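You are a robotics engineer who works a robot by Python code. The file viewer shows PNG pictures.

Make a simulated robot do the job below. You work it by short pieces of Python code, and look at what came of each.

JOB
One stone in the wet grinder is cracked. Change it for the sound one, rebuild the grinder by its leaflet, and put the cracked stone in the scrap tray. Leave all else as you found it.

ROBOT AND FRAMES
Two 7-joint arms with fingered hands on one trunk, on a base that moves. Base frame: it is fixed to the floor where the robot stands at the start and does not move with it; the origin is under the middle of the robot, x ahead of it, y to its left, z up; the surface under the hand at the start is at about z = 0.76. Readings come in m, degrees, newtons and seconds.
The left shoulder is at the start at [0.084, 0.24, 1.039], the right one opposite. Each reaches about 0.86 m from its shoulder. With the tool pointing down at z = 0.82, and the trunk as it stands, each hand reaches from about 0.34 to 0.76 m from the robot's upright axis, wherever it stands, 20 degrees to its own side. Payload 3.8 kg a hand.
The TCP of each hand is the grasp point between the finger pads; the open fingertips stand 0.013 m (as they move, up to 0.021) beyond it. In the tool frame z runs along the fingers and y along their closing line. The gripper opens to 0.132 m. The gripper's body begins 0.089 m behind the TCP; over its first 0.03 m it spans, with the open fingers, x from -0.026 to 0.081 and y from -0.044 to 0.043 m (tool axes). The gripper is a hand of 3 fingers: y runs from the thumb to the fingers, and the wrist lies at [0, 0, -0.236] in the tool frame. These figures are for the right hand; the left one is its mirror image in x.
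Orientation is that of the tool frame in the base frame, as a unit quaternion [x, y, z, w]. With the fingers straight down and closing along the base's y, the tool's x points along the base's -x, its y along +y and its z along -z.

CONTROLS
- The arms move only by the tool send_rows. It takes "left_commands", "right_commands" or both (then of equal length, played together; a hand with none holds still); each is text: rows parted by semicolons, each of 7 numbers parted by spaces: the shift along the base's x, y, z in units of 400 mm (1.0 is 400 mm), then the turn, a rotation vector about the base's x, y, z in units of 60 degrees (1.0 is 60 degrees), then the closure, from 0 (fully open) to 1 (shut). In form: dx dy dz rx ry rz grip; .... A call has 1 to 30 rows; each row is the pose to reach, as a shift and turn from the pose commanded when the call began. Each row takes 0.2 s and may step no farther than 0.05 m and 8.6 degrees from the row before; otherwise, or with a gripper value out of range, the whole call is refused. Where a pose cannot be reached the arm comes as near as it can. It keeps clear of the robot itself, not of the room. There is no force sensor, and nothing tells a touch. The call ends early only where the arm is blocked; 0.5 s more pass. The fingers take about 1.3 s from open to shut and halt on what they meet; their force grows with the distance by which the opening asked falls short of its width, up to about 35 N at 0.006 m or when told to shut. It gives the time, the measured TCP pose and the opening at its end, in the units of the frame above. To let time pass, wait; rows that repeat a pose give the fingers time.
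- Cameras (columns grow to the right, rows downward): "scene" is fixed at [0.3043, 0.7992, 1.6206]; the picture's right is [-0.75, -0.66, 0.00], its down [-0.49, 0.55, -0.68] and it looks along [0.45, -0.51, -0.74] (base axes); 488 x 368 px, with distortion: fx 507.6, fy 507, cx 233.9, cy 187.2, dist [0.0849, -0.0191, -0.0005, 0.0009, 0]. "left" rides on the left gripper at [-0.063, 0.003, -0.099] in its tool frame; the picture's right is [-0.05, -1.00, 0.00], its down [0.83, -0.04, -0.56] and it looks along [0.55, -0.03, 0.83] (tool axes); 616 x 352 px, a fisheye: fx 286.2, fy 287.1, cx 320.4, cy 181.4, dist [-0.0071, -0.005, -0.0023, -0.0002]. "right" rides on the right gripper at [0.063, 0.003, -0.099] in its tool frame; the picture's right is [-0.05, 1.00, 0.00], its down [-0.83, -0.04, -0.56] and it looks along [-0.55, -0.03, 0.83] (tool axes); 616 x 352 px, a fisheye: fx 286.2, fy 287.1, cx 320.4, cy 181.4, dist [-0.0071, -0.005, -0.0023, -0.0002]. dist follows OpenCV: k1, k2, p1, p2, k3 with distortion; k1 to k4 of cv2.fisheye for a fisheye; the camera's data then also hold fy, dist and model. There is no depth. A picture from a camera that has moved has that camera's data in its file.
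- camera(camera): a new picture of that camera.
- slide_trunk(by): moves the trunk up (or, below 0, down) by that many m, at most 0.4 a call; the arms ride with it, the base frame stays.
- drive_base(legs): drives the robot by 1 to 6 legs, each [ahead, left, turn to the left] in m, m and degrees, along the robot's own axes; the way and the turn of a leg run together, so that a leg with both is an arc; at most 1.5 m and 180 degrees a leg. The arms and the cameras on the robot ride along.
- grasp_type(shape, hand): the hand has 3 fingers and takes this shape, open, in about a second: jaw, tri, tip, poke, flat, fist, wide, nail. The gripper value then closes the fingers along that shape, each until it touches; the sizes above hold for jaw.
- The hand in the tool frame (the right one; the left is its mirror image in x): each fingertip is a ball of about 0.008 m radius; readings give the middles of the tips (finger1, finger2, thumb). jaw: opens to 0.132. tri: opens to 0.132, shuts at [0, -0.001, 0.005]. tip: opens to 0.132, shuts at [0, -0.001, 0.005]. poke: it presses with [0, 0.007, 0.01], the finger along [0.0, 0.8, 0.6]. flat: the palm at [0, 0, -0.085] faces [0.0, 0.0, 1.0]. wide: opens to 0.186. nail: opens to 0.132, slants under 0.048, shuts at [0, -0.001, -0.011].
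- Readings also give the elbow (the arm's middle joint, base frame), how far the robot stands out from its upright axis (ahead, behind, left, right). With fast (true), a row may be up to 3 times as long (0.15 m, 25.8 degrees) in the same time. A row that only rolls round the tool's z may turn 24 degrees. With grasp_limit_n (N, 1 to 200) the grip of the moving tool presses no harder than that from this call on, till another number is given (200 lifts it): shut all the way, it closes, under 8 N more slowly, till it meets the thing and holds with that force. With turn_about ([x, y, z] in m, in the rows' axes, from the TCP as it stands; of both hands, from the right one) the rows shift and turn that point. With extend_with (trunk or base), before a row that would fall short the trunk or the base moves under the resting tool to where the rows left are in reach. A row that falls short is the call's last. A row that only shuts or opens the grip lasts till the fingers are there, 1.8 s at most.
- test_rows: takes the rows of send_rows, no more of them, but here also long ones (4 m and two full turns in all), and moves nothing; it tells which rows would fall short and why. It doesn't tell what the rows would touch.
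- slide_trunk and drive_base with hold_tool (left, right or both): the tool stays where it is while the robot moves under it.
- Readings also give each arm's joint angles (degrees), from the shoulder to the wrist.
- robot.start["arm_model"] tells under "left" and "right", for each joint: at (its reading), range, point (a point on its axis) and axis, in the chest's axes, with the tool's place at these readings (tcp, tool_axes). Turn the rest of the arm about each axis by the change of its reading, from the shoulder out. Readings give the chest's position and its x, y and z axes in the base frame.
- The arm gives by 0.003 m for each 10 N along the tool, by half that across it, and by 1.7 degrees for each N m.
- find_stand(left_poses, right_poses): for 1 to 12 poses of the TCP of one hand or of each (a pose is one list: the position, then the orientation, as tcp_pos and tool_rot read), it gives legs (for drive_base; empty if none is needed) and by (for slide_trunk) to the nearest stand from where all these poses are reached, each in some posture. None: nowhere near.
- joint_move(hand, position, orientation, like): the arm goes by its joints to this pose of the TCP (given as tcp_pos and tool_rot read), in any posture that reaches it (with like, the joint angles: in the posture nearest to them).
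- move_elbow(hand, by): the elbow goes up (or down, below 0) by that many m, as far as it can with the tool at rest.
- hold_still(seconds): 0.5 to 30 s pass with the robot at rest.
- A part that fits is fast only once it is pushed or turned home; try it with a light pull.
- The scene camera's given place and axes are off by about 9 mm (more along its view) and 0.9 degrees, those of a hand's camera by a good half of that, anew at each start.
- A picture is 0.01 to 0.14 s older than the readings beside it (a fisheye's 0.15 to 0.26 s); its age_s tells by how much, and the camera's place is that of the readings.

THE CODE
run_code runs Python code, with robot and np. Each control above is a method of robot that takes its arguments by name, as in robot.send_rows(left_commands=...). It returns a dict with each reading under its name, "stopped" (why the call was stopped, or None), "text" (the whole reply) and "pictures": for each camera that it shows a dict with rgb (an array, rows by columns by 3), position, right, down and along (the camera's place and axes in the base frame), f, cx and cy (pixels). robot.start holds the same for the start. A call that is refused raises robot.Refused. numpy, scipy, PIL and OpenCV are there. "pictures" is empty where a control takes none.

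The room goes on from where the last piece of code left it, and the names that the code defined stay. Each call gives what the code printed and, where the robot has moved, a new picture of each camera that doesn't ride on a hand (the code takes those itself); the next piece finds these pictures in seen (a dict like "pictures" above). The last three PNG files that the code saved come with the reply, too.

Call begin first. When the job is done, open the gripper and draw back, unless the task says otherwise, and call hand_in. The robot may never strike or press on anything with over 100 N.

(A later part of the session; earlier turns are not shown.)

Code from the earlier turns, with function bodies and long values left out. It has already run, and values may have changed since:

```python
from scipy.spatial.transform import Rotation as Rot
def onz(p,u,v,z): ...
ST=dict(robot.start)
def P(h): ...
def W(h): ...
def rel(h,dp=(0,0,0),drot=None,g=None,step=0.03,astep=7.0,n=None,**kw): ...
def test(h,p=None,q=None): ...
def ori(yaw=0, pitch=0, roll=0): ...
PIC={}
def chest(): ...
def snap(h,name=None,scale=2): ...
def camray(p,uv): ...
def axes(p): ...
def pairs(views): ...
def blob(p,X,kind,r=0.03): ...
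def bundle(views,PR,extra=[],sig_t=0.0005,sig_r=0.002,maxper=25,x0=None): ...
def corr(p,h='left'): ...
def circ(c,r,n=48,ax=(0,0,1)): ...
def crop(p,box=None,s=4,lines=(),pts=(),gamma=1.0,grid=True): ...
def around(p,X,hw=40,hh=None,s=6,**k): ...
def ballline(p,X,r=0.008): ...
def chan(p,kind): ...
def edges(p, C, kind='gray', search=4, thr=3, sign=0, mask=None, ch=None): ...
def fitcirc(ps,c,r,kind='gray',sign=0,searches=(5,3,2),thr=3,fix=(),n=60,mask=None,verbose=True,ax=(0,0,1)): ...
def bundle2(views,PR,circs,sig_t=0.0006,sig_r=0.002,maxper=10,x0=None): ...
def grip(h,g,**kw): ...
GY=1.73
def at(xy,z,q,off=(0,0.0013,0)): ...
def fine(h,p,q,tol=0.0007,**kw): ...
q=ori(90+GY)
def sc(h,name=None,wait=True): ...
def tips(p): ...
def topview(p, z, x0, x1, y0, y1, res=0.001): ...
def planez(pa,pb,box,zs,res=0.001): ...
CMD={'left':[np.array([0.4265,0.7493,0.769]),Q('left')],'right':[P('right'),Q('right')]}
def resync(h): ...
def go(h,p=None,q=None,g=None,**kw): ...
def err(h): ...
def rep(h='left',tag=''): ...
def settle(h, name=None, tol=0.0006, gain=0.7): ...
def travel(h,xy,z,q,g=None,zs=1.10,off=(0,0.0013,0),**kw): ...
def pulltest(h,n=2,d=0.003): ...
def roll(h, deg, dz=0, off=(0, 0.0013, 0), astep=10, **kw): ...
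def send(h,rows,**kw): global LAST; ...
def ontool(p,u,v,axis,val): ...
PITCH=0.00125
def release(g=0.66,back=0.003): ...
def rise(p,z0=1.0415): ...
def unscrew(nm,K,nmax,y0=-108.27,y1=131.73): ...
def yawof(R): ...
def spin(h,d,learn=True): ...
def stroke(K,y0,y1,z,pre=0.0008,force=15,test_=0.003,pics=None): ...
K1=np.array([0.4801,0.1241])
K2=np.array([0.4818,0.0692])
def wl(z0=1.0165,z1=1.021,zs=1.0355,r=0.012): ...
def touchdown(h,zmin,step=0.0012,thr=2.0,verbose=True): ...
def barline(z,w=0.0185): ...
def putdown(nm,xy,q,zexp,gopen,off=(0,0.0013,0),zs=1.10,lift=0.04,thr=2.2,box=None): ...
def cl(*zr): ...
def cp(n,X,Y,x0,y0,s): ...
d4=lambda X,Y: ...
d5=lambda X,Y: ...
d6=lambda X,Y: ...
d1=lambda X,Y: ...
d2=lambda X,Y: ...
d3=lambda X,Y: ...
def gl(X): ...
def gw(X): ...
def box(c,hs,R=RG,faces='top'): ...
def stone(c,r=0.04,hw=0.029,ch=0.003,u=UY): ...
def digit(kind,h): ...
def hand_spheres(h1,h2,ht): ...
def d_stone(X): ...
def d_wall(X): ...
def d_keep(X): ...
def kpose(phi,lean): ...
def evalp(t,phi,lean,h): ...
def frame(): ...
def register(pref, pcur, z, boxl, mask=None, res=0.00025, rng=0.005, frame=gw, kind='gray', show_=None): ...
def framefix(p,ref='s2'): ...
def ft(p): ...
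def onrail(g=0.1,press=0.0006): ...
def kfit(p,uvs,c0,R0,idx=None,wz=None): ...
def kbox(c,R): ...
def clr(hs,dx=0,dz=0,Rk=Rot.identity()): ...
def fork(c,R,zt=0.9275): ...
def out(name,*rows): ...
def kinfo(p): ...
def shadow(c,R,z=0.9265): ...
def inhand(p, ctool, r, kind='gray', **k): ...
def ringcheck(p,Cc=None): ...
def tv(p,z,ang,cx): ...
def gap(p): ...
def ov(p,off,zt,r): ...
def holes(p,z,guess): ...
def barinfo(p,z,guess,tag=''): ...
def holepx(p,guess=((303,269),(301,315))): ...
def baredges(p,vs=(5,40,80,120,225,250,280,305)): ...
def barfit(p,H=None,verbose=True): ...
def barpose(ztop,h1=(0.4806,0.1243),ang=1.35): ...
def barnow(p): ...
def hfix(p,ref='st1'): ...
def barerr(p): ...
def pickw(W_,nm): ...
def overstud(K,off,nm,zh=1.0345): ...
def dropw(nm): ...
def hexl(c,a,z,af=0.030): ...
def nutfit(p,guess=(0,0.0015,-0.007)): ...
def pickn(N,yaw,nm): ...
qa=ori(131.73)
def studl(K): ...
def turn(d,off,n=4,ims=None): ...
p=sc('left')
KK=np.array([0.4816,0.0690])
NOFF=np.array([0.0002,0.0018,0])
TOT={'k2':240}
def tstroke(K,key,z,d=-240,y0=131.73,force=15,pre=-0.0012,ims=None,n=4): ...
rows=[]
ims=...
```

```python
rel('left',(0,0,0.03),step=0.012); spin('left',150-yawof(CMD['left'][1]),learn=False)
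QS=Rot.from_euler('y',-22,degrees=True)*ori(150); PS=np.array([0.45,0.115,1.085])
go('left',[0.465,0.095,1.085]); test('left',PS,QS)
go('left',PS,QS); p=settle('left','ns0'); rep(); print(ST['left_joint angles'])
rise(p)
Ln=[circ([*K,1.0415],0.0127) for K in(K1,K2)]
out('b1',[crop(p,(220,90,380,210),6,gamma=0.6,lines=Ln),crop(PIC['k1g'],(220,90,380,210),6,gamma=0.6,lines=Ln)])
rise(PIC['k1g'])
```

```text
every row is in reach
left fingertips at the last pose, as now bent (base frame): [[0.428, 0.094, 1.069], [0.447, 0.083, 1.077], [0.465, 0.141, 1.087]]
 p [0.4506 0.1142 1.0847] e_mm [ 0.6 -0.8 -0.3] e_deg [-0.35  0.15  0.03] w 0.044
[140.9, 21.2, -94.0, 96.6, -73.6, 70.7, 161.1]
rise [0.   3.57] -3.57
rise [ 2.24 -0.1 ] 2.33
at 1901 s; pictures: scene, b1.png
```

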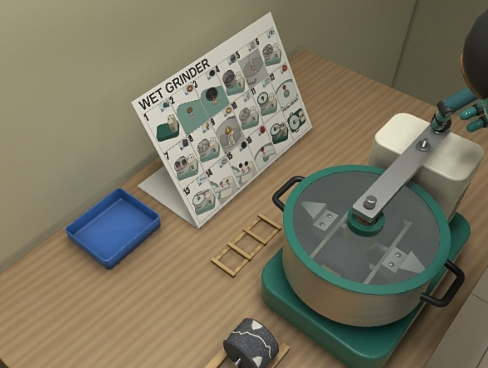

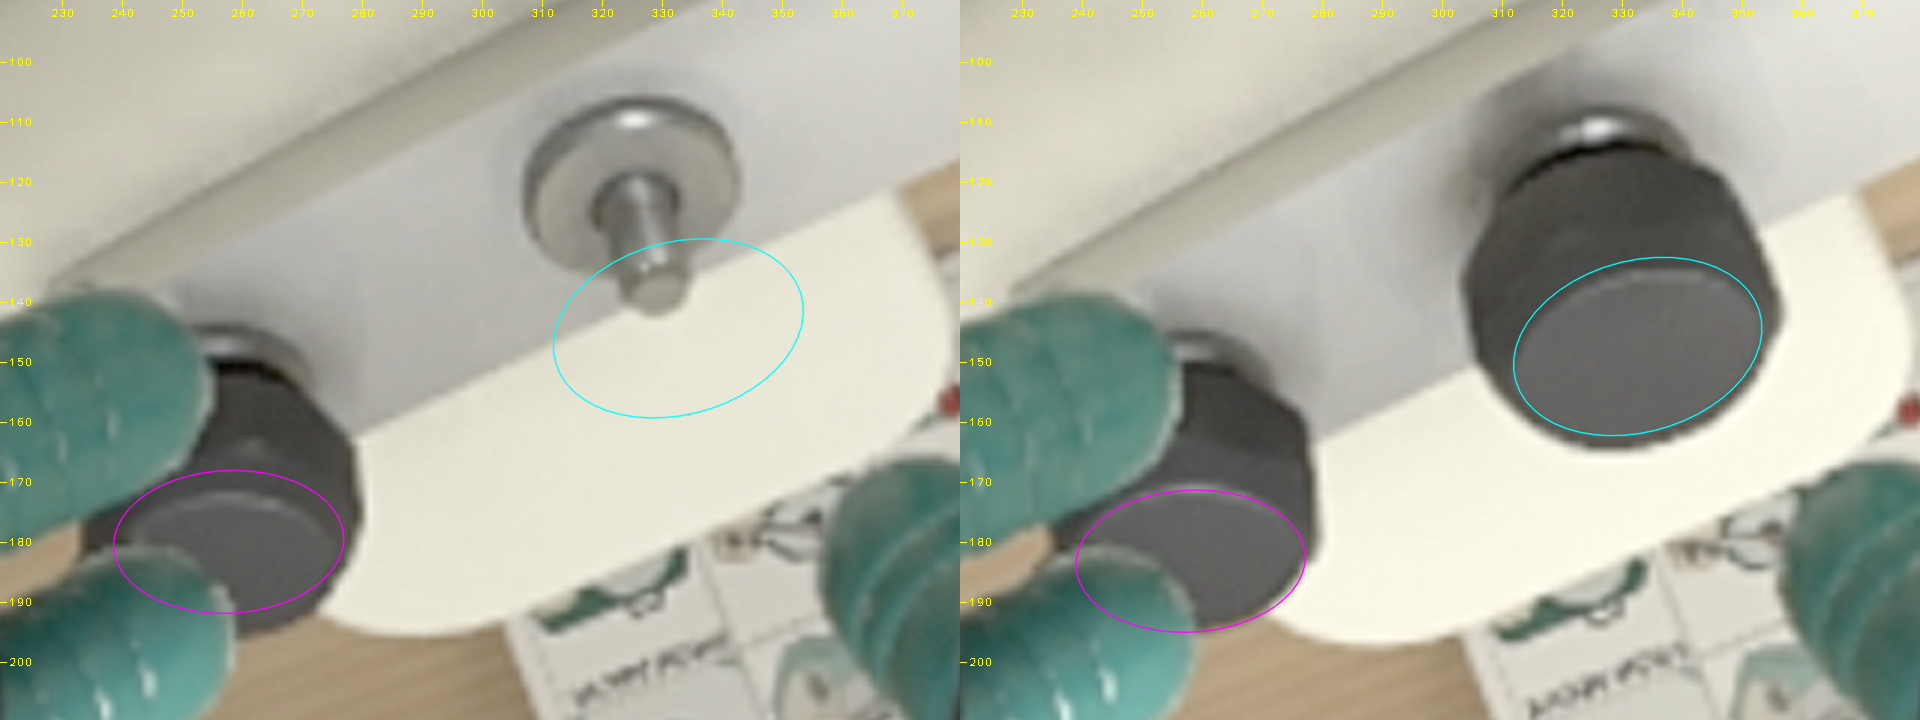

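```python
go('left',[0.465,0.095,1.085],ori(150)); go('left',at(KK,1.07,ori(131.73),NOFF),ori(131.73))
KK=np.array([0.4810,0.0688]); rows=[]
for z in (1.0375,1.0367):
    ims=[]; ok=tstroke(KK,'k2',z,ims=ims,pre=-0.0008); rows.append(ims); rel('left',(0,0,0.0008)); grip('left',0.66)
    if not ok: break
out('b1',*rows)
```

```text
before p [0.4825 0.0701 1.0371] e_mm [ 0.3 -0.1 -0.4] e_deg [ 0.06 -0.1   0.16] w 0.044
yaw 72 z 1.0359 e [ 0.8  0.4 -0.6] [-0.22  0.25 -0.11] nut [ 0.5  1.6 -7. ] axis [0.4819 0.0689] w 0.0261
yaw 12 z 1.0369 e [-0.  -0.7  0.6] [0.08 0.2  0.08] nut [ 0.4  1.8 -7. ] axis [0.4809 0.068 ] w 0.0259
yaw -48 z 1.0365 e [-0.4 -0.3  0.4] [ 0.42 -0.2   0.03] nut [ 0.3  2.1 -7. ] axis [0.4808 0.0687] w 0.0259
yaw -108 z 1.0362 e [-0.1 -0.4  0.3] [-0.09 -0.32  0.07] nut [ 0.5  2.1 -7. ] axis [0.4812 0.0685] w 0.026
total 960
before p [0.4821 0.0702 1.035 ] e_mm [-0.1  0.  -1.7] e_deg [-0.19 -0.   -0.03] w 0.0451
yaw 72 z 1.0352 e [ 0.   0.5 -0.5] [-0.    0.34  0.13] nut [ 1.7  0.4 -7. ] axis [0.4819 0.0674] w 0.0258
yaw 12 z 1.0348 e [ 0.6  0.1 -0.7] [0.26 0.34 0.13] nut [ 1.6  0.8 -7. ] axis [0.4805 0.0676] w 0.0254
yaw -48 z 1.0346 e [ 0.6 -0.2 -0.7] [ 0.15 -0.29  0.11] nut [ 1.7  1.  -7. ] axis [0.48   0.0692] w 0.0254
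yaw -108 z 1.0343 e [ 0.9 -0.5 -0.8] [-0.04 -0.45  0.26] nut [ 1.8  1.4 -7. ] axis [0.482 0.07 ] w 0.0257
total 1200
at 1942 s; pictures: scene, b1.png
```

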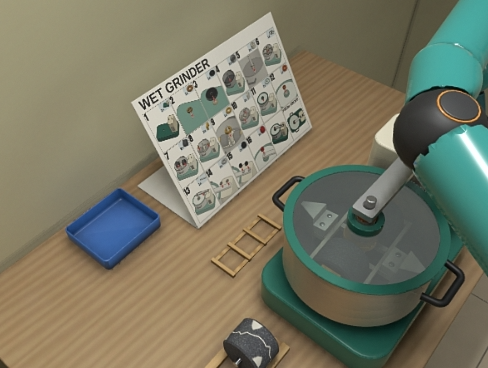

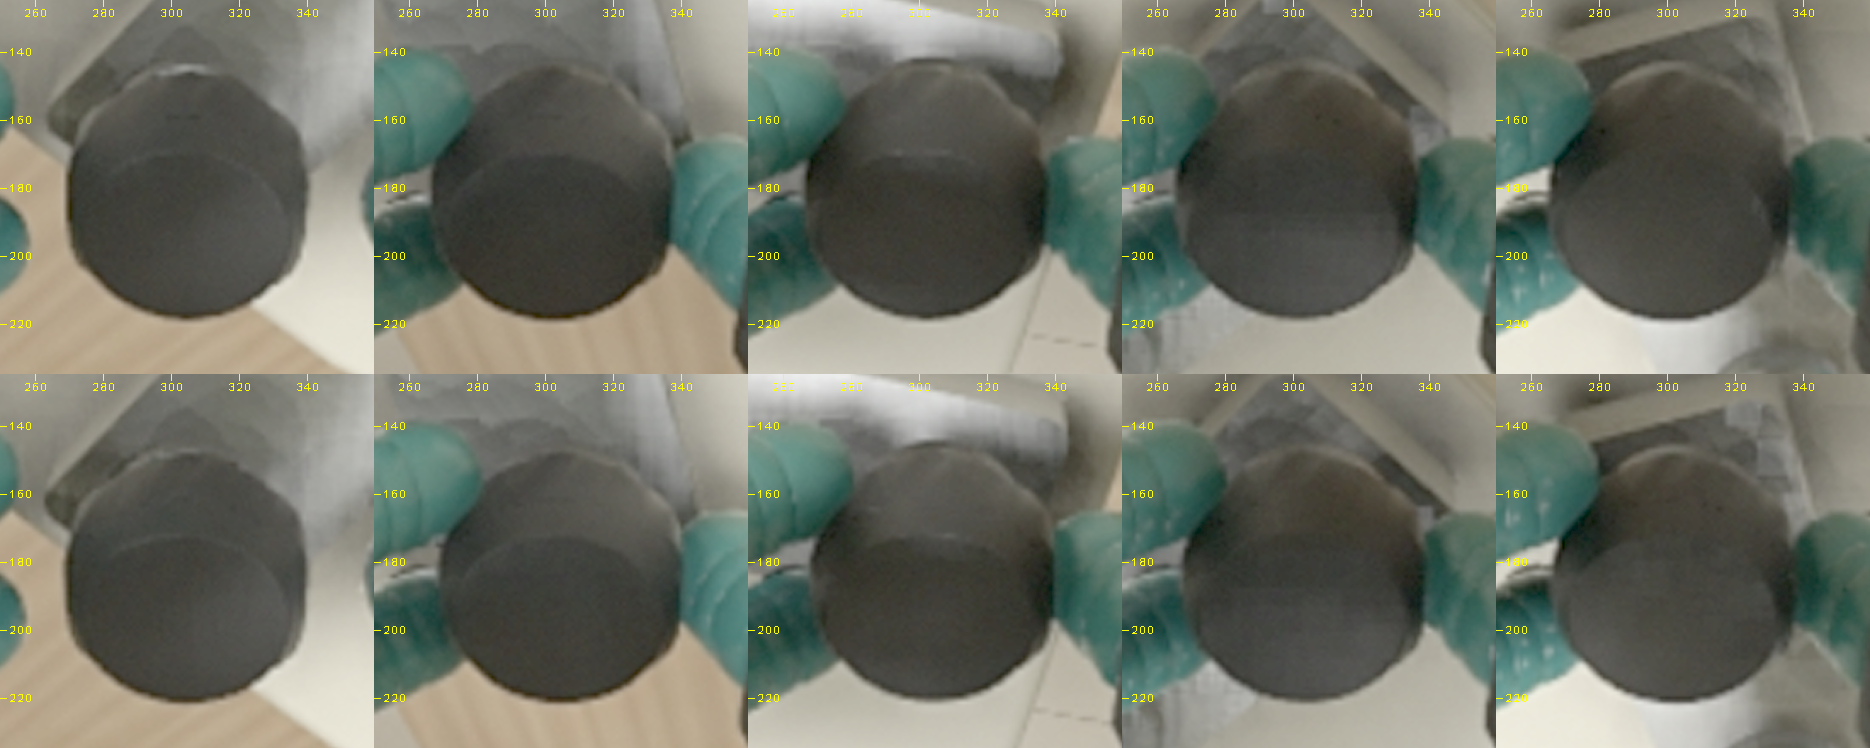

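```python
ims=[]; ok=tstroke(KK,'k2',1.0365,ims=ims,pre=-0.0008,n=6)
out('b1',ims[:4],*([ims[4:]] if len(ims)>4 else []))
```

```text
before p [0.4812 0.0701 1.036 ] e_mm [-1.  -0.  -0.5] e_deg [-0.11 -0.19  0.32] w 0.0452
yaw 92 z 1.0353 e [ 0.3  1.1 -0.2] [0.03 0.   0.23] nut [ 1.5  0.4 -7. ] axis [0.4827 0.0687] w 0.0253
yaw 52 z 1.0351 e [ 0.2  0.4 -0.3] [0.23 0.06 0.28] nut [ 1.2  0.9 -7. ] axis [0.4813 0.0678] w 0.0253
yaw 12 z 1.0350 e [ 1.5  0.  -0.2] [ 0.23 -0.05  0.28] nut [ 1.2  1.  -7. ] axis [0.4816 0.0678] w 0.0253
yaw -28 z 1.0358 e [ 1.7 -0.5  0.6] [ 0.11 -0.03  0.05] nut [ 1.   1.1 -7. ] axis [0.4817 0.0681] w 0.0251
yaw -68 z 1.0348 e [ 0.9 -1.  -0.2] [ 0.08 -0.17 -0.11] nut [ 1.   1.6 -7. ] axis [0.4814 0.0685] w 0.0246
yaw -108 z 1.0355 e [ 0.2 -1.5  0.7] [-0.2  -0.44  0.02] nut [ 1.1  1.8 -7. ] axis [0.4814 0.0682] w 0.025
total 1440
at 1963 s; pictures: scene, b1.png
```

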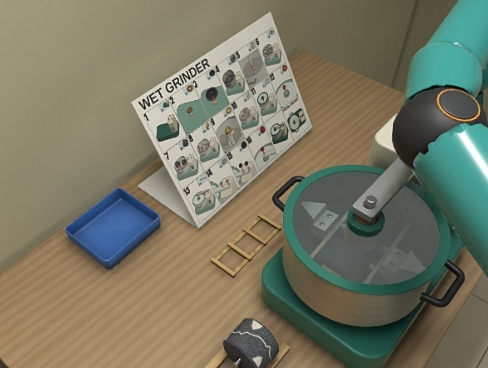

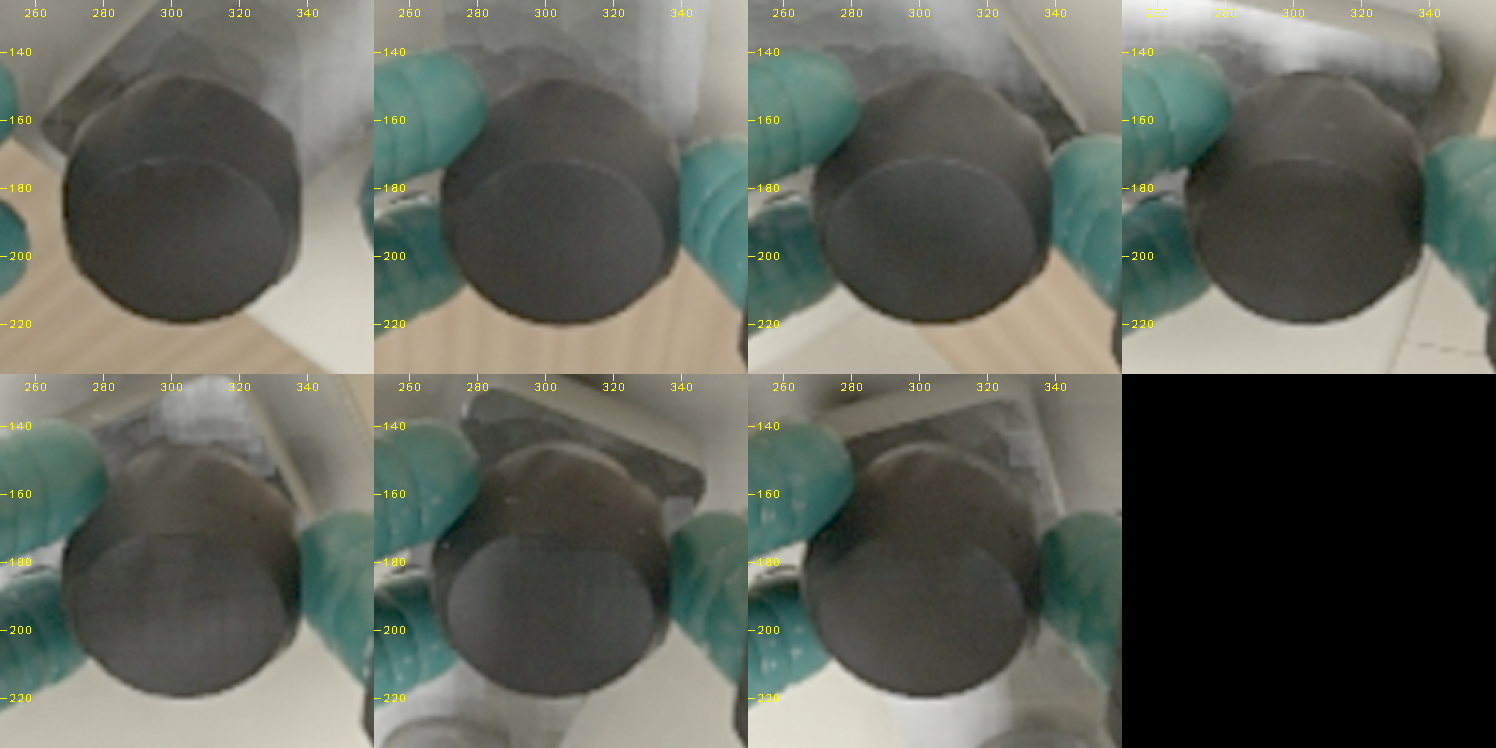

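```python
rel('left',(0,0,0.0008)); grip('left',0.66)
KK=np.array([0.4814,0.0686])
ims=[]; ok=tstroke(KK,'k2',1.0355,ims=ims,pre=-0.0008,d=-140,n=7)
out('b1',ims[:4],*([ims[4:]] if len(ims)>4 else []))
```

```text
before p [0.483  0.0698 1.0353] e_mm [ 0.4 -0.1 -0.2] e_deg [-0.09  0.11  0.05] w 0.0453
yaw 112 z 1.0351 e [ 0.4 -0.6  0.5] [-0.14  0.14  0.5 ] nut [-0.   1.7 -7. ] axis [0.4818 0.0683] w 0.0253
yaw 92 z 1.0352 e [-0.1 -0.3  0.7] [-0.07  0.    0.36] nut [-0.2  1.7 -7. ] axis [0.4813 0.0687] w 0.0252
yaw 72 z 1.0354 e [ 0.1 -0.6  0.9] [-0.14 -0.05  0.65] nut [-0.1  1.6 -7. ] axis [0.4818 0.0683] w 0.0249
yaw 52 z 1.0350 e [ 0.7 -0.9  0.5] [-0.12  0.14  0.73] nut [-0.5  1.9 -7. ] axis [0.4824 0.0683] w 0.0245
yaw 32 z 1.0354 e [-3.  -2.6  1.1] [0.15 0.07 0.36] nut [-3.6  2.  -7. ] axis [0.4815 0.0681] w 0.0251
off by [-0.005  -0.0023 -0.0005] 0.7
yaw 12 z 1.0338 e [-5.4 -2.4 -0.4] [0.49 0.38 0.45] nut [-1.7  2.2 -7. ] axis [0.4778 0.0669] w 0.0253
off by [-0.0065 -0.0018 -0.    ] 0.6
yaw -8 z 1.0337 e [-6.6 -0.9 -0.5] [0.41 0.33 0.14] nut [ 0.1  1.2 -7. ] axis [0.4749 0.0671] w 0.0242
total 1580
at 1983 s; pictures: scene, b1.png
```

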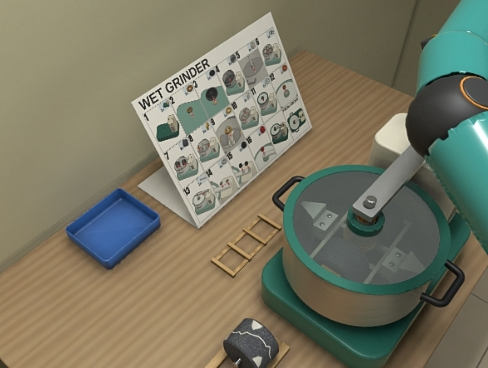

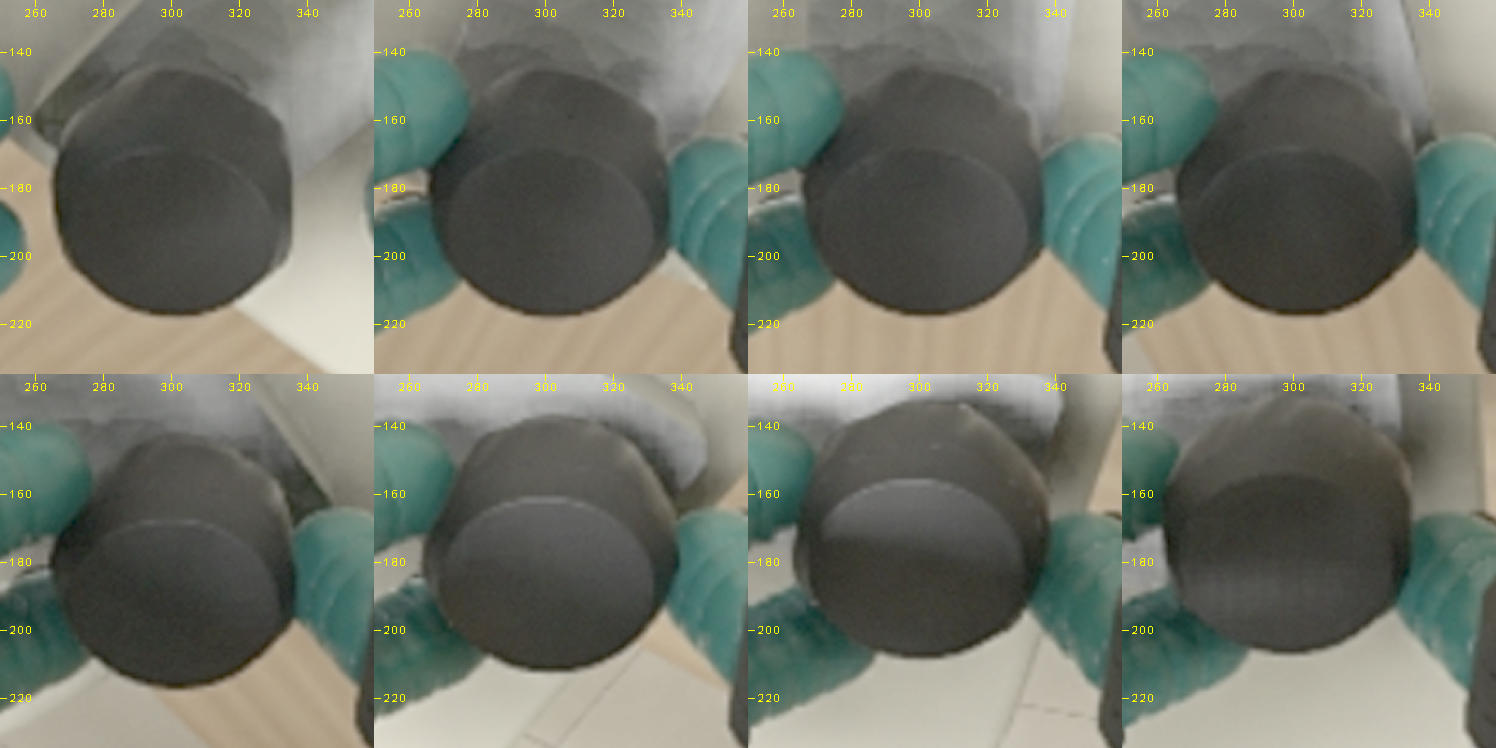

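```python
rel('left',(-0.005,-0.001,0),step=0.003); grip('left',0.60); p=sc('left'); rep()
go('left',at(KK,CMD['left'][0][2],CMD['left'][1],NOFF)); rel('left',(0,0,0.035),step=0.01); grip('left',0.66)
def sideview(nm):
    spin('left',150-yawof(CMD['left'][1]),learn=False); go('left',[0.465,0.095,1.085]); go('left',PS,QS); p=settle('left',nm); rep(); rise(p)
    go('left',[0.465,0.095,1.085],ori(150)); spin('left',90+GY-150,learn=False); go('left',None,q); return p
p=sideview('ns1')
go('left',at(K2,1.074,q),q); p2=settle('left','ns2'); rep()
out('b1',[crop(p,(220,90,380,210),6,gamma=0.6,lines=Ln),crop(PIC['k1g'],(220,90,380,210),6,gamma=0.6,lines=Ln)],[crop(p2,(250,20,370,190),4,gamma=0.6),crop(PIC['k2a'],(250,20,370,190),4,gamma=0.6)])
```

```text
p [0.4753 0.065  1.0344] e_mm [-1.1 -0.8  0.2] e_deg [ 0.21 -0.08  0.25] w 0.0528
 p [0.4508 0.1159 1.085 ] e_mm [0.8 0.9 0. ] e_deg [-0.12  0.23  0.11] w 0.0444
rise [0.   0.25] -0.25
 p [0.483  0.0705 1.0742] e_mm [-0.1  1.2  0.2] e_deg [-0.13  0.06  0.06] w 0.0444
at 2000 s; pictures: scene, b1.png
```

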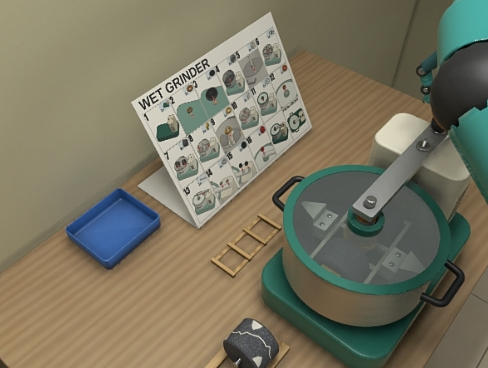

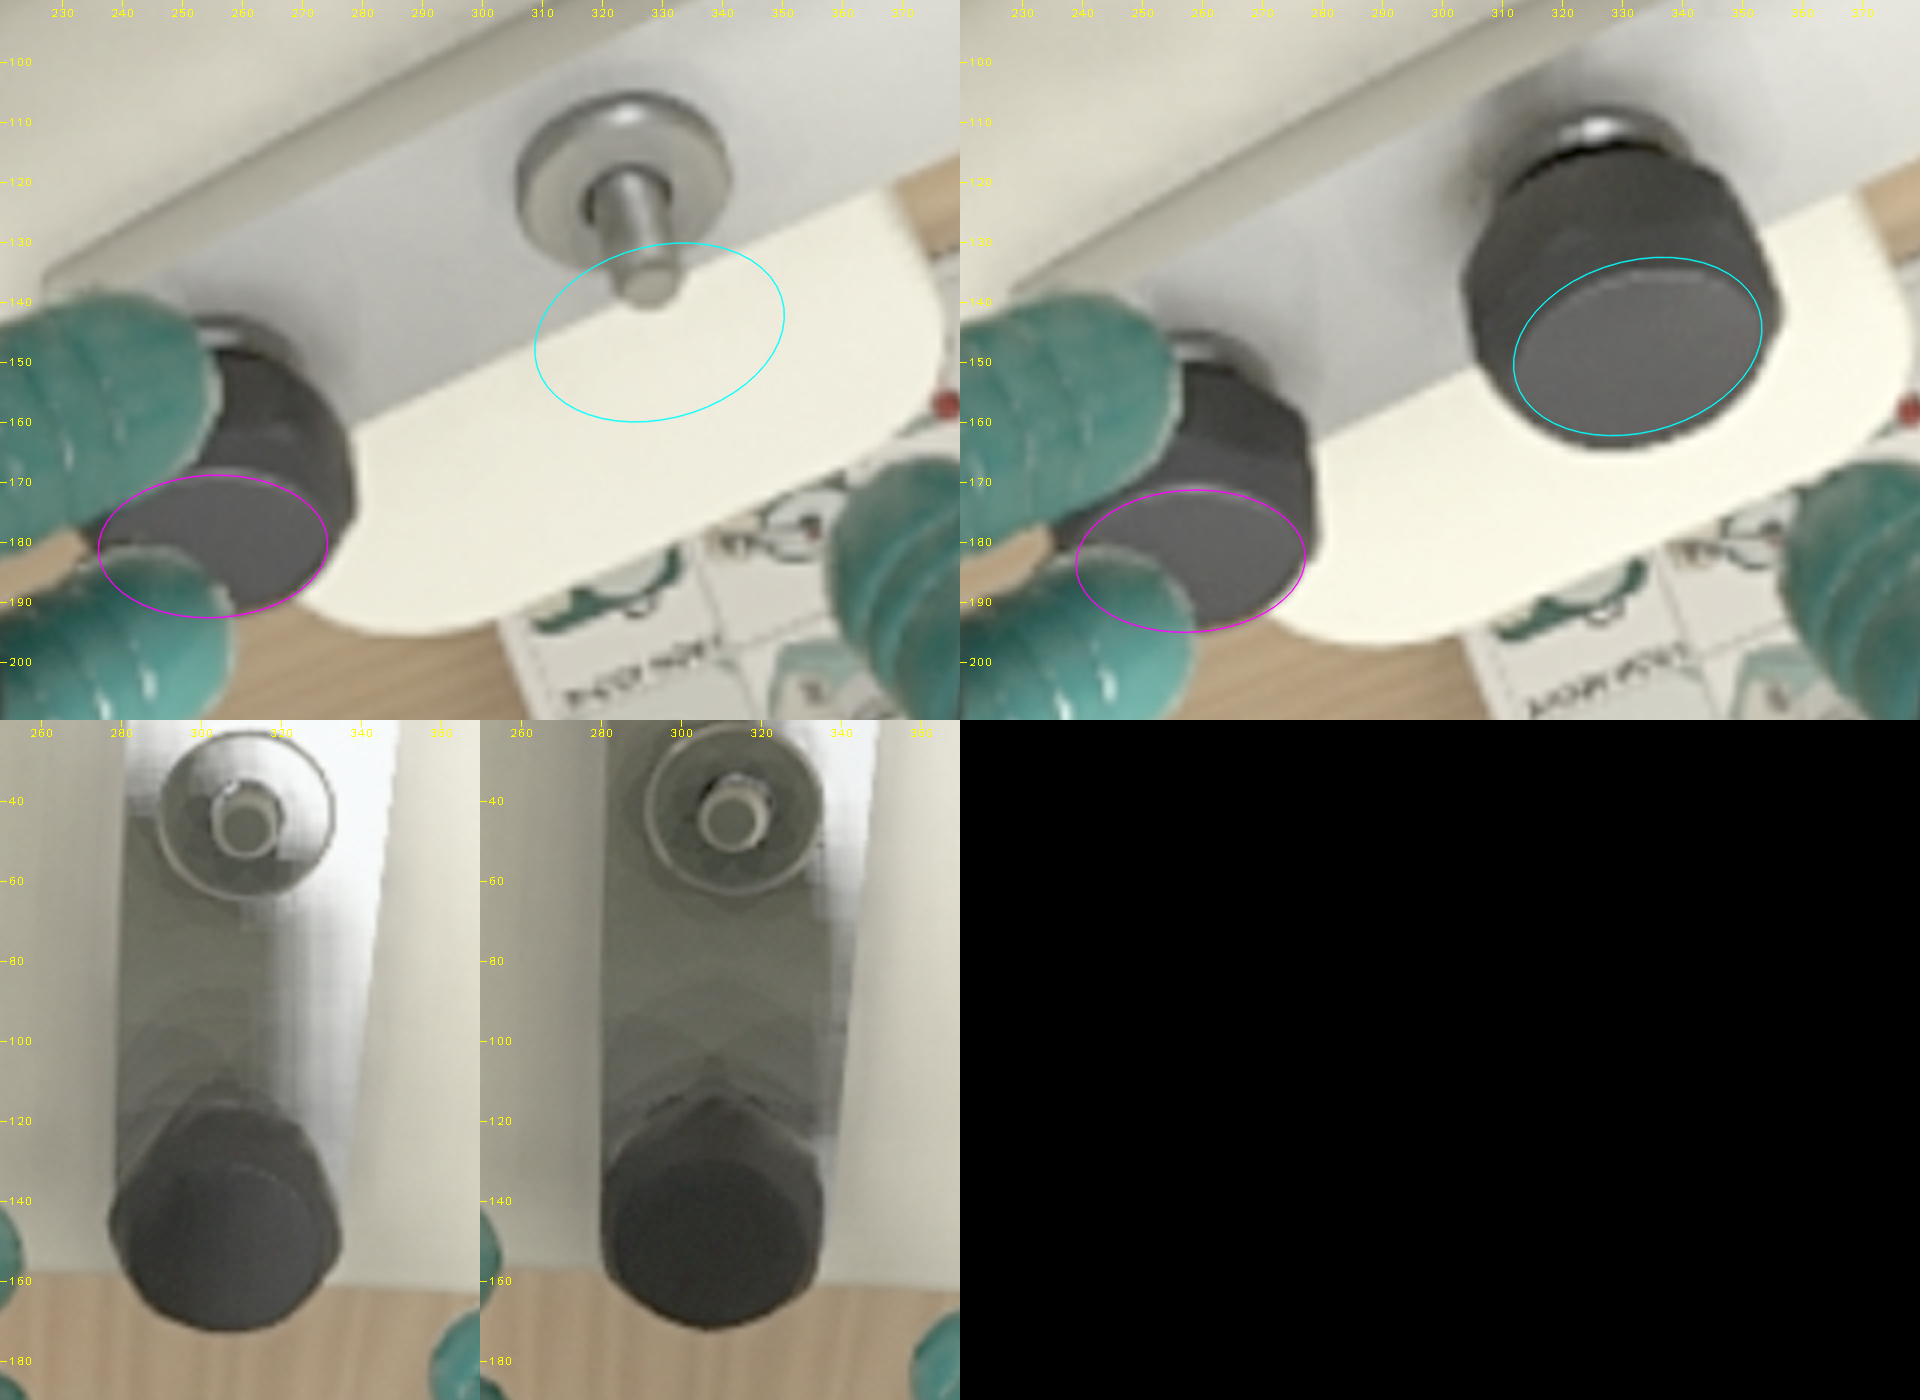

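```python
def snug(K,y0,z=1.0352,force=28,steps=6,d=-5):
    qa=ori(y0); c=CMD['left'][0]; go('left',[c[0],c[1],max(c[2],z+0.024)],step=0.012); spin('left',y0-yawof(CMD['left'][1]),learn=False)
    go('left',at(K,z+0.014,qa,NOFF),qa); settle('left',gain=0.6); go('left',at(K,z,qa,NOFF),qa,step=0.01); p=sc('left'); rep('left','before'); ims=[crop(p,(250,125,360,235),3.4,gamma=0.5)]
    grip('left',1.0,grasp_limit_n=force); p=sc('left'); e0,a0=err('left')
    for i in range(steps):
        roll('left',d,off=NOFF); p=sc('left'); e,a=err('left'); print('yaw %.0f'%yawof(CMD['left'][1]),e.round(1),a.round(2),W('left')); ims.append(crop(p,(250,125,360,235),3.4,gamma=0.5))
        if a[2]>1.3 or np.linalg.norm((e-e0)[:2])>2.2: break
    roll('left',1.5,off=NOFF); grip('left',0.62); rel('left',(0,0,0.035),step=0.01); grip('left',0.66)
    return ims
ims=snug(KK,118)
go('left',at(K2,1.074,q),q); p3=settle('left','ns3'); rep()
out('b1',ims[:4],*([ims[4:]] if len(ims)>4 else []),[crop(PIC[n],(265,100,350,185),6,gamma=0.6) for n in('ns2','ns3','k2a')])
```

```text
before p [0.4844 0.0679 1.0357] e_mm [ 1.5 -1.7  0.5] e_deg [-0.12 -0.06 -0.1 ] w 0.0444
yaw 113 [ 0.8 -2.  -0.3] [-0.38  0.16  0.69] 0.0248
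yaw 108 [ 0.8 -1.  -0.2] [0.02 0.39 0.7 ] 0.0249
yaw 103 [ 1.2 -2.3 -0.3] [-0.08  0.31  0.81] 0.0249
yaw 98 [ 1.3 -2.3 -0.1] [-0.09  0.01  0.8 ] 0.0249
yaw 93 [ 1.2 -1.7 -0.6] [-0.17 -0.05  0.84] 0.0249
yaw 88 [-0.2 -2.3 -0.1] [-0.07  0.04  0.73] 0.0251
 p [0.4839 0.0691 1.0746] e_mm [ 0.8 -0.2  0.6] e_deg [-0.09  0.1  -0.05] w 0.0442
at 2018 s; pictures: scene, b1.png
```

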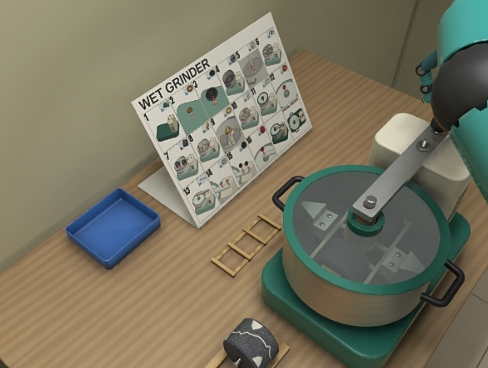

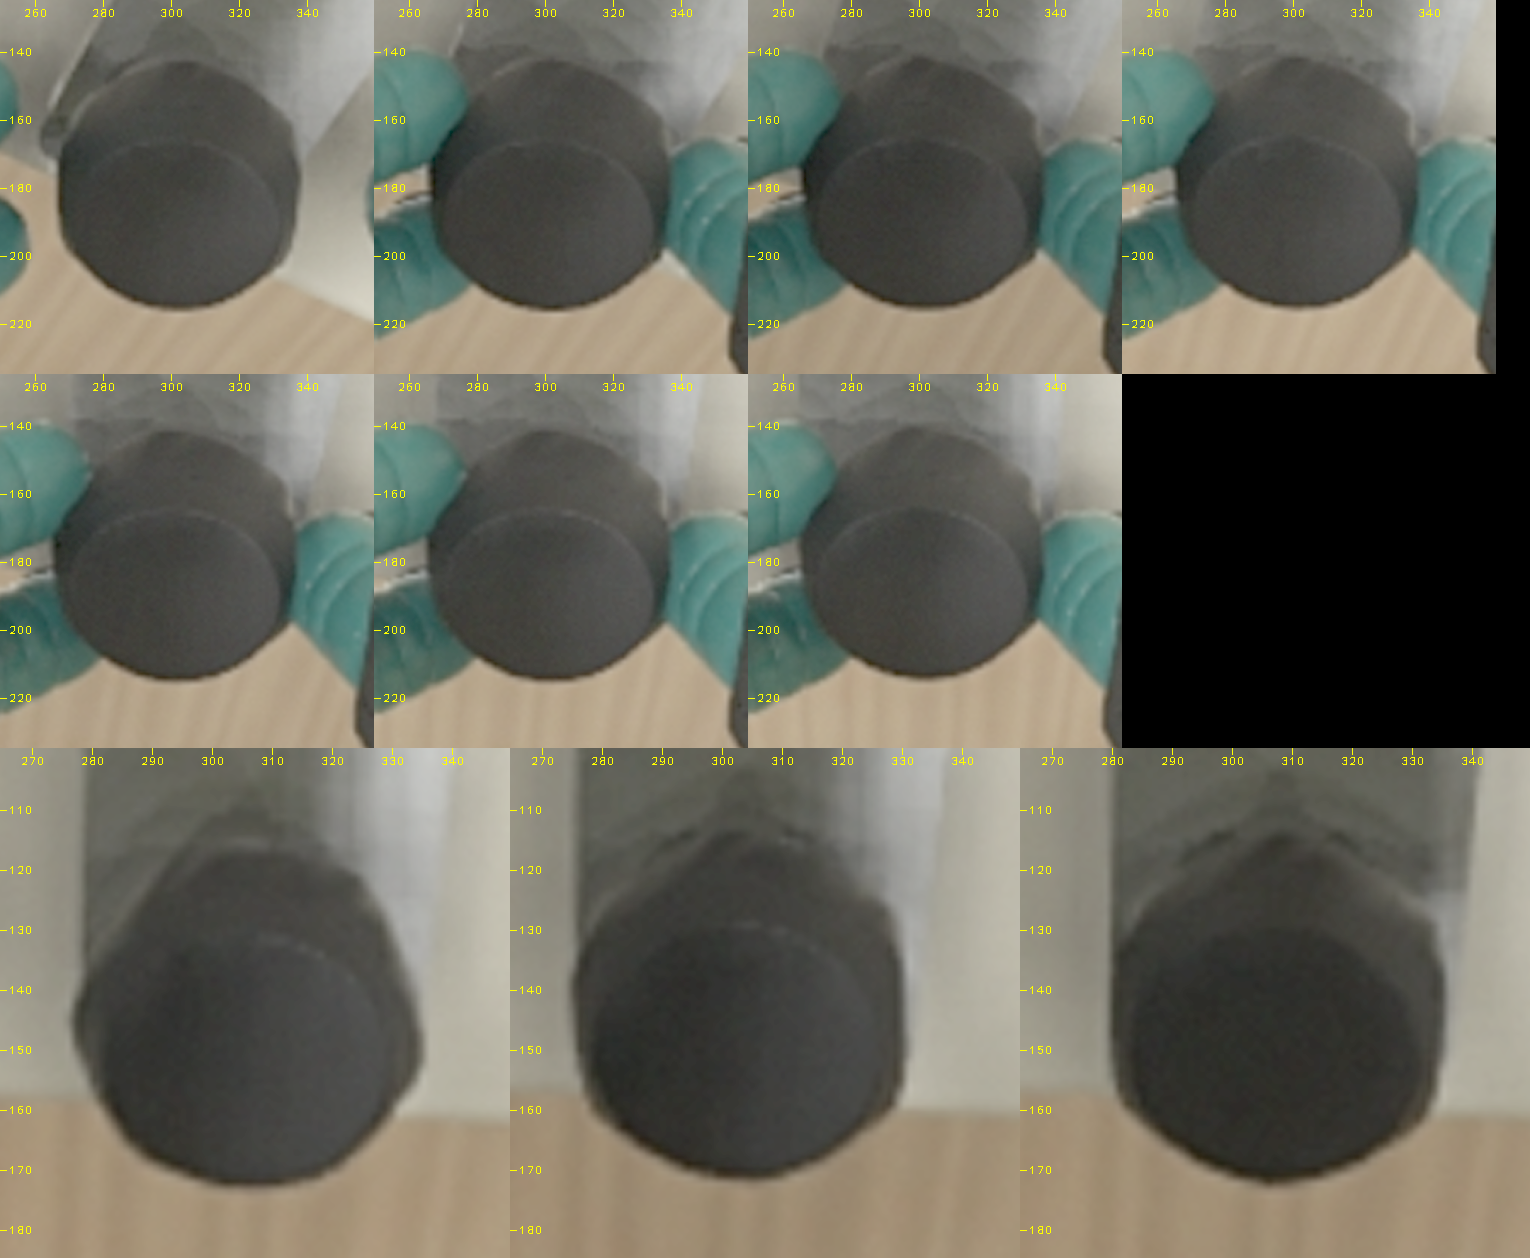

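```python
import inspect
rep()
```

```text
 p [0.4839 0.0691 1.0746] e_mm [ 0.8 -0.2  0.6] e_deg [-0.09  0.1  -0.05] w 0.0442
at 2018 s; pictures: none, as the robot has not moved
```

```python
N=(0.425,0.7003); qn=ori(90+GY-12)
travel('left',N,0.83,qn,g=0.66,zs=1.09)
p=settle('left','na_pre'); rep()
x,E=fitcirc([p],[*N,0.7815],0.0127,fix=(2,3),searches=(6,3,2),thr=1,verbose=False); print(x.round(4))
out('m1',[crop(p,(160,40,480,300),3,gamma=0.6,lines=[circ(x[:3],0.0127)])])
```

```text
p [0.4269 0.7007 0.83  ] e_mm [0.7 0.6 0. ] e_deg [-0.06 -0.27  0.14] w 0.0445
[0.4248 0.7014 0.7815 0.0127]
at 2028 s; pictures: scene, m1.png
```

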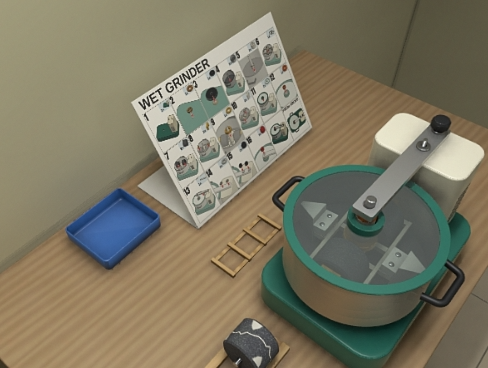

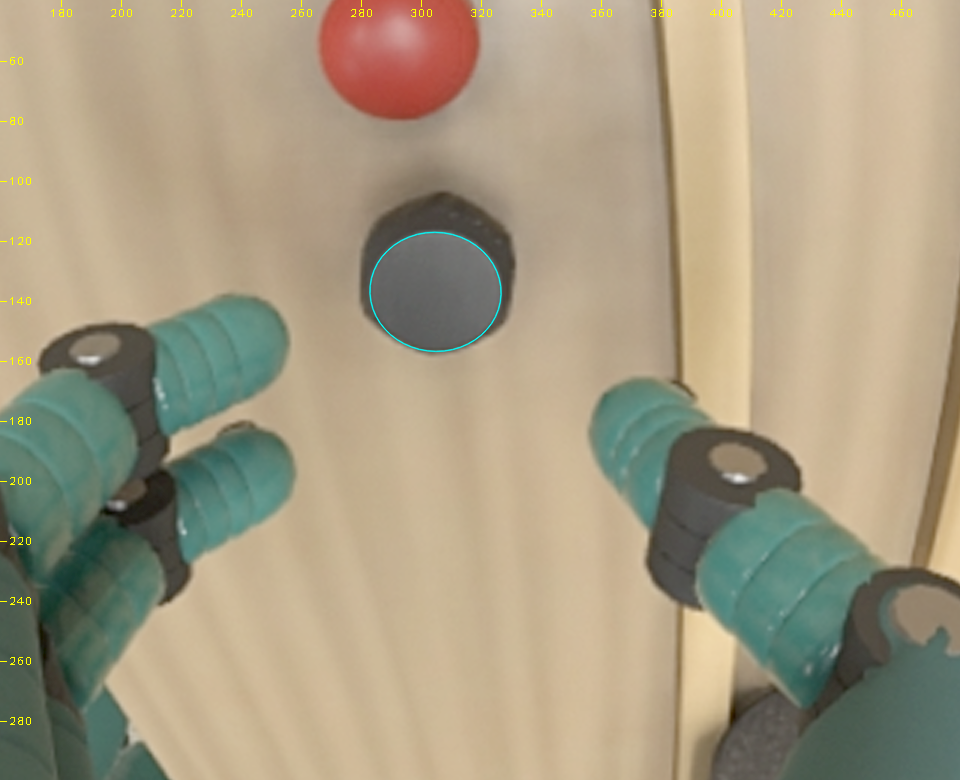

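```python
NO1=pickn((0.425,0.7006),90+GY-12,'na'); print(NO1,NOFF)
```

```text
p [0.4261 0.7007 0.7748] e_mm [-0.2  0.4 -0.4] e_deg [-0.06  0.49 -0.43] w 0.0445
[-0.001   0.0016 -0.0067]
 p [0.426  0.7007 0.7747] e_mm [-0.3  0.4 -0.5] e_deg [-0.06  0.49 -0.44] w 0.0257
[[-0.0114, 0.0213, 0.0054], [0.0125, 0.0205, 0.0053], [-0.0005, -0.0216, 0.0039]]
[-0.0007  0.0026 -0.0068]
 p [0.4258 0.6988 0.8052] e_mm [-0.4 -1.6  0. ] e_deg [-0.07  0.49 -0.41] w 0.0257
[-0.0008  0.0024 -0.0068]
[-0.0008  0.0024 -0.0068] [0.0002 0.0018 0.    ]
at 2036 s; pictures: scene, b1.png
```

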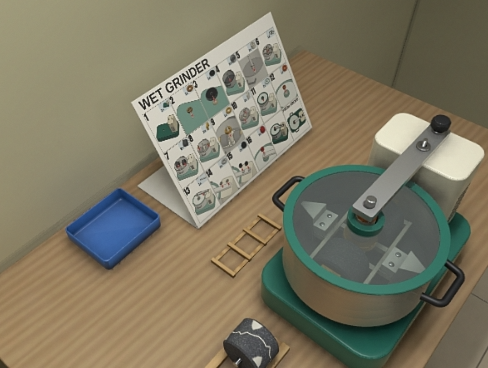

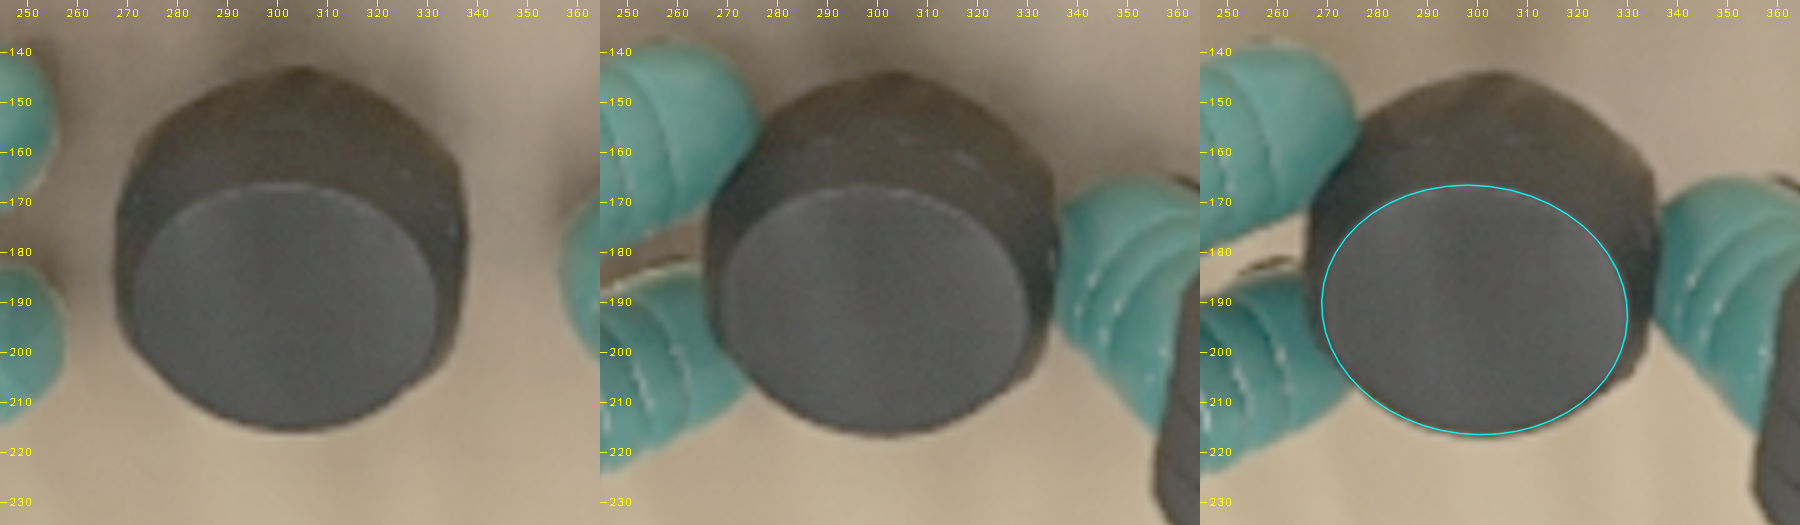

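```python
NOFF0=NOFF.copy(); NOFF=np.array([-0.0006,0.0023,0])
KA=np.array([0.4797,0.1237]); qa=ori(131.73)
travel('left',KA,1.086,qa,zs=1.09,off=NOFF)
p=settle('left','na_h0'); rep(); print(nutfit(p)[0].round(4))
out('m1',[crop(p,(220,40,420,240),5,gamma=0.6,lines=studl(KA))])
```

```text
p [0.4821 0.1259 1.0862] e_mm [0.3 1.1 0.2] e_deg [ 0.02 -0.11  0.14] w 0.0261
[-0.0001  0.0017 -0.007 ]
at 2045 s; pictures: scene, m1.png
```

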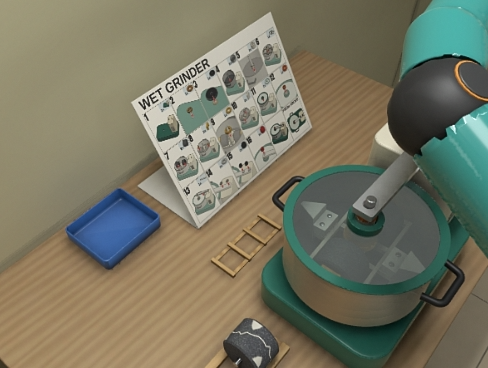

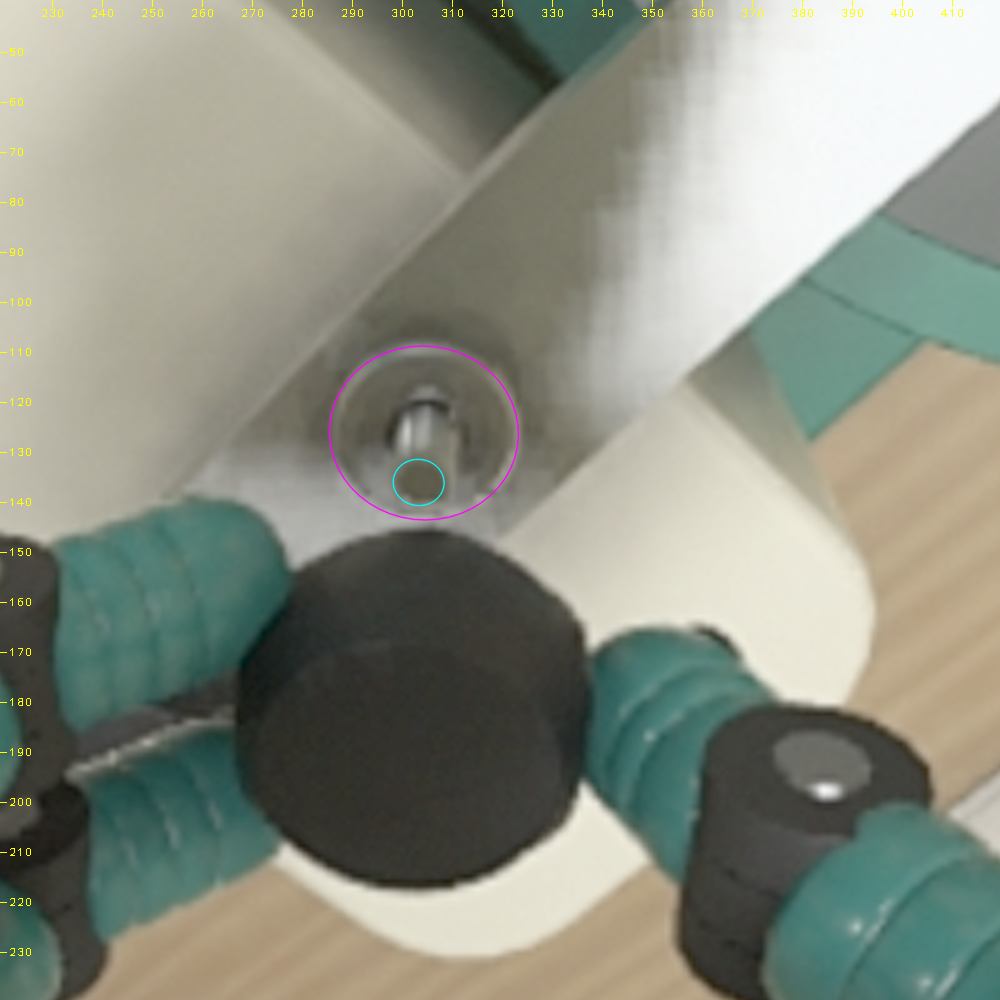

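```python
NOFF=np.array([-0.0001,0.0018,0])
KA=np.array([0.4799,0.1238])
go('left',at(KA,1.0515,qa,NOFF),qa,step=0.008); p=settle('left','na_h1'); rep(); o=nutfit(p)[0]; print(o.round(4),(p['tcp']+p['rot'].apply(NOFF))[:2].round(4))
ims=[crop(p,(250,115,360,235),3.4,gamma=0.5)]
for i in range(11):
    rel('left',(0,0,-0.0015)); p=sc('left'); e,a=err('left'); o=nutfit(p)[0]
    print('z %.4f'%P('left')[2],e.round(1),a.round(2),(o*1000).round(1),W('left'))
    if i%2: ims.append(crop(p,(250,115,360,235),3.4,gamma=0.5))
    if e[2]>1.9: break
ims.append(crop(p,(250,115,360,235),3.4,gamma=0.5))
out('m1',ims[:4],ims[4:] or ims[-1:])
```

```text
p [0.4823 0.1245 1.0517] e_mm [ 0.9 -0.4  0.2] e_deg [ 0.01 -0.16  0.09] w 0.0261
[ 0.      0.0017 -0.007 ] [0.4808 0.1234]
z 1.0489 [ 0.4  0.2 -1.1] [ 0.06 -0.15  0.12] [-0.   1.7 -7. ] 0.0261
z 1.0485 [-0.5  0.1 -0. ] [ 0.   -0.12  0.14] [-0.1  1.7 -7. ] 0.0261
z 1.0466 [ 0.4  0.  -0.4] [ 0.02 -0.1   0.12] [ 0.   1.8 -7. ] 0.0261
z 1.0462 [0.4 0.5 0.7] [ 0.01 -0.17  0.14] [-0.   1.6 -7. ] 0.0261
z 1.0440 [1.2 0.5 0. ] [ 0.11 -0.19  0.09] [-0.   1.7 -7. ] 0.0261
z 1.0429 [-1.   0.   0.4] [ 0.05 -0.1   0.09] [-0.   1.7 -7. ] 0.0261
z 1.0408 [ 0.6 -0.2 -0.2] [ 0.   -0.19  0.11] [ 0.1  1.7 -7. ] 0.0261
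z 1.0395 [ 0.5 -1.  -0. ] [ 0.03 -0.14  0.08] [ 0.1  1.5 -7. ] 0.0258
z 1.0390 [ 0.5 -1.1  1. ] [-0.05 -0.12  0.09] [ 0.4  1.6 -7. ] 0.0259
z 1.0391 [ 0.4 -1.   2.6] [-0.16 -0.18  0.16] [ 0.6  1.7 -7. ] 0.0257
at 2058 s; pictures: scene, m1.png
```

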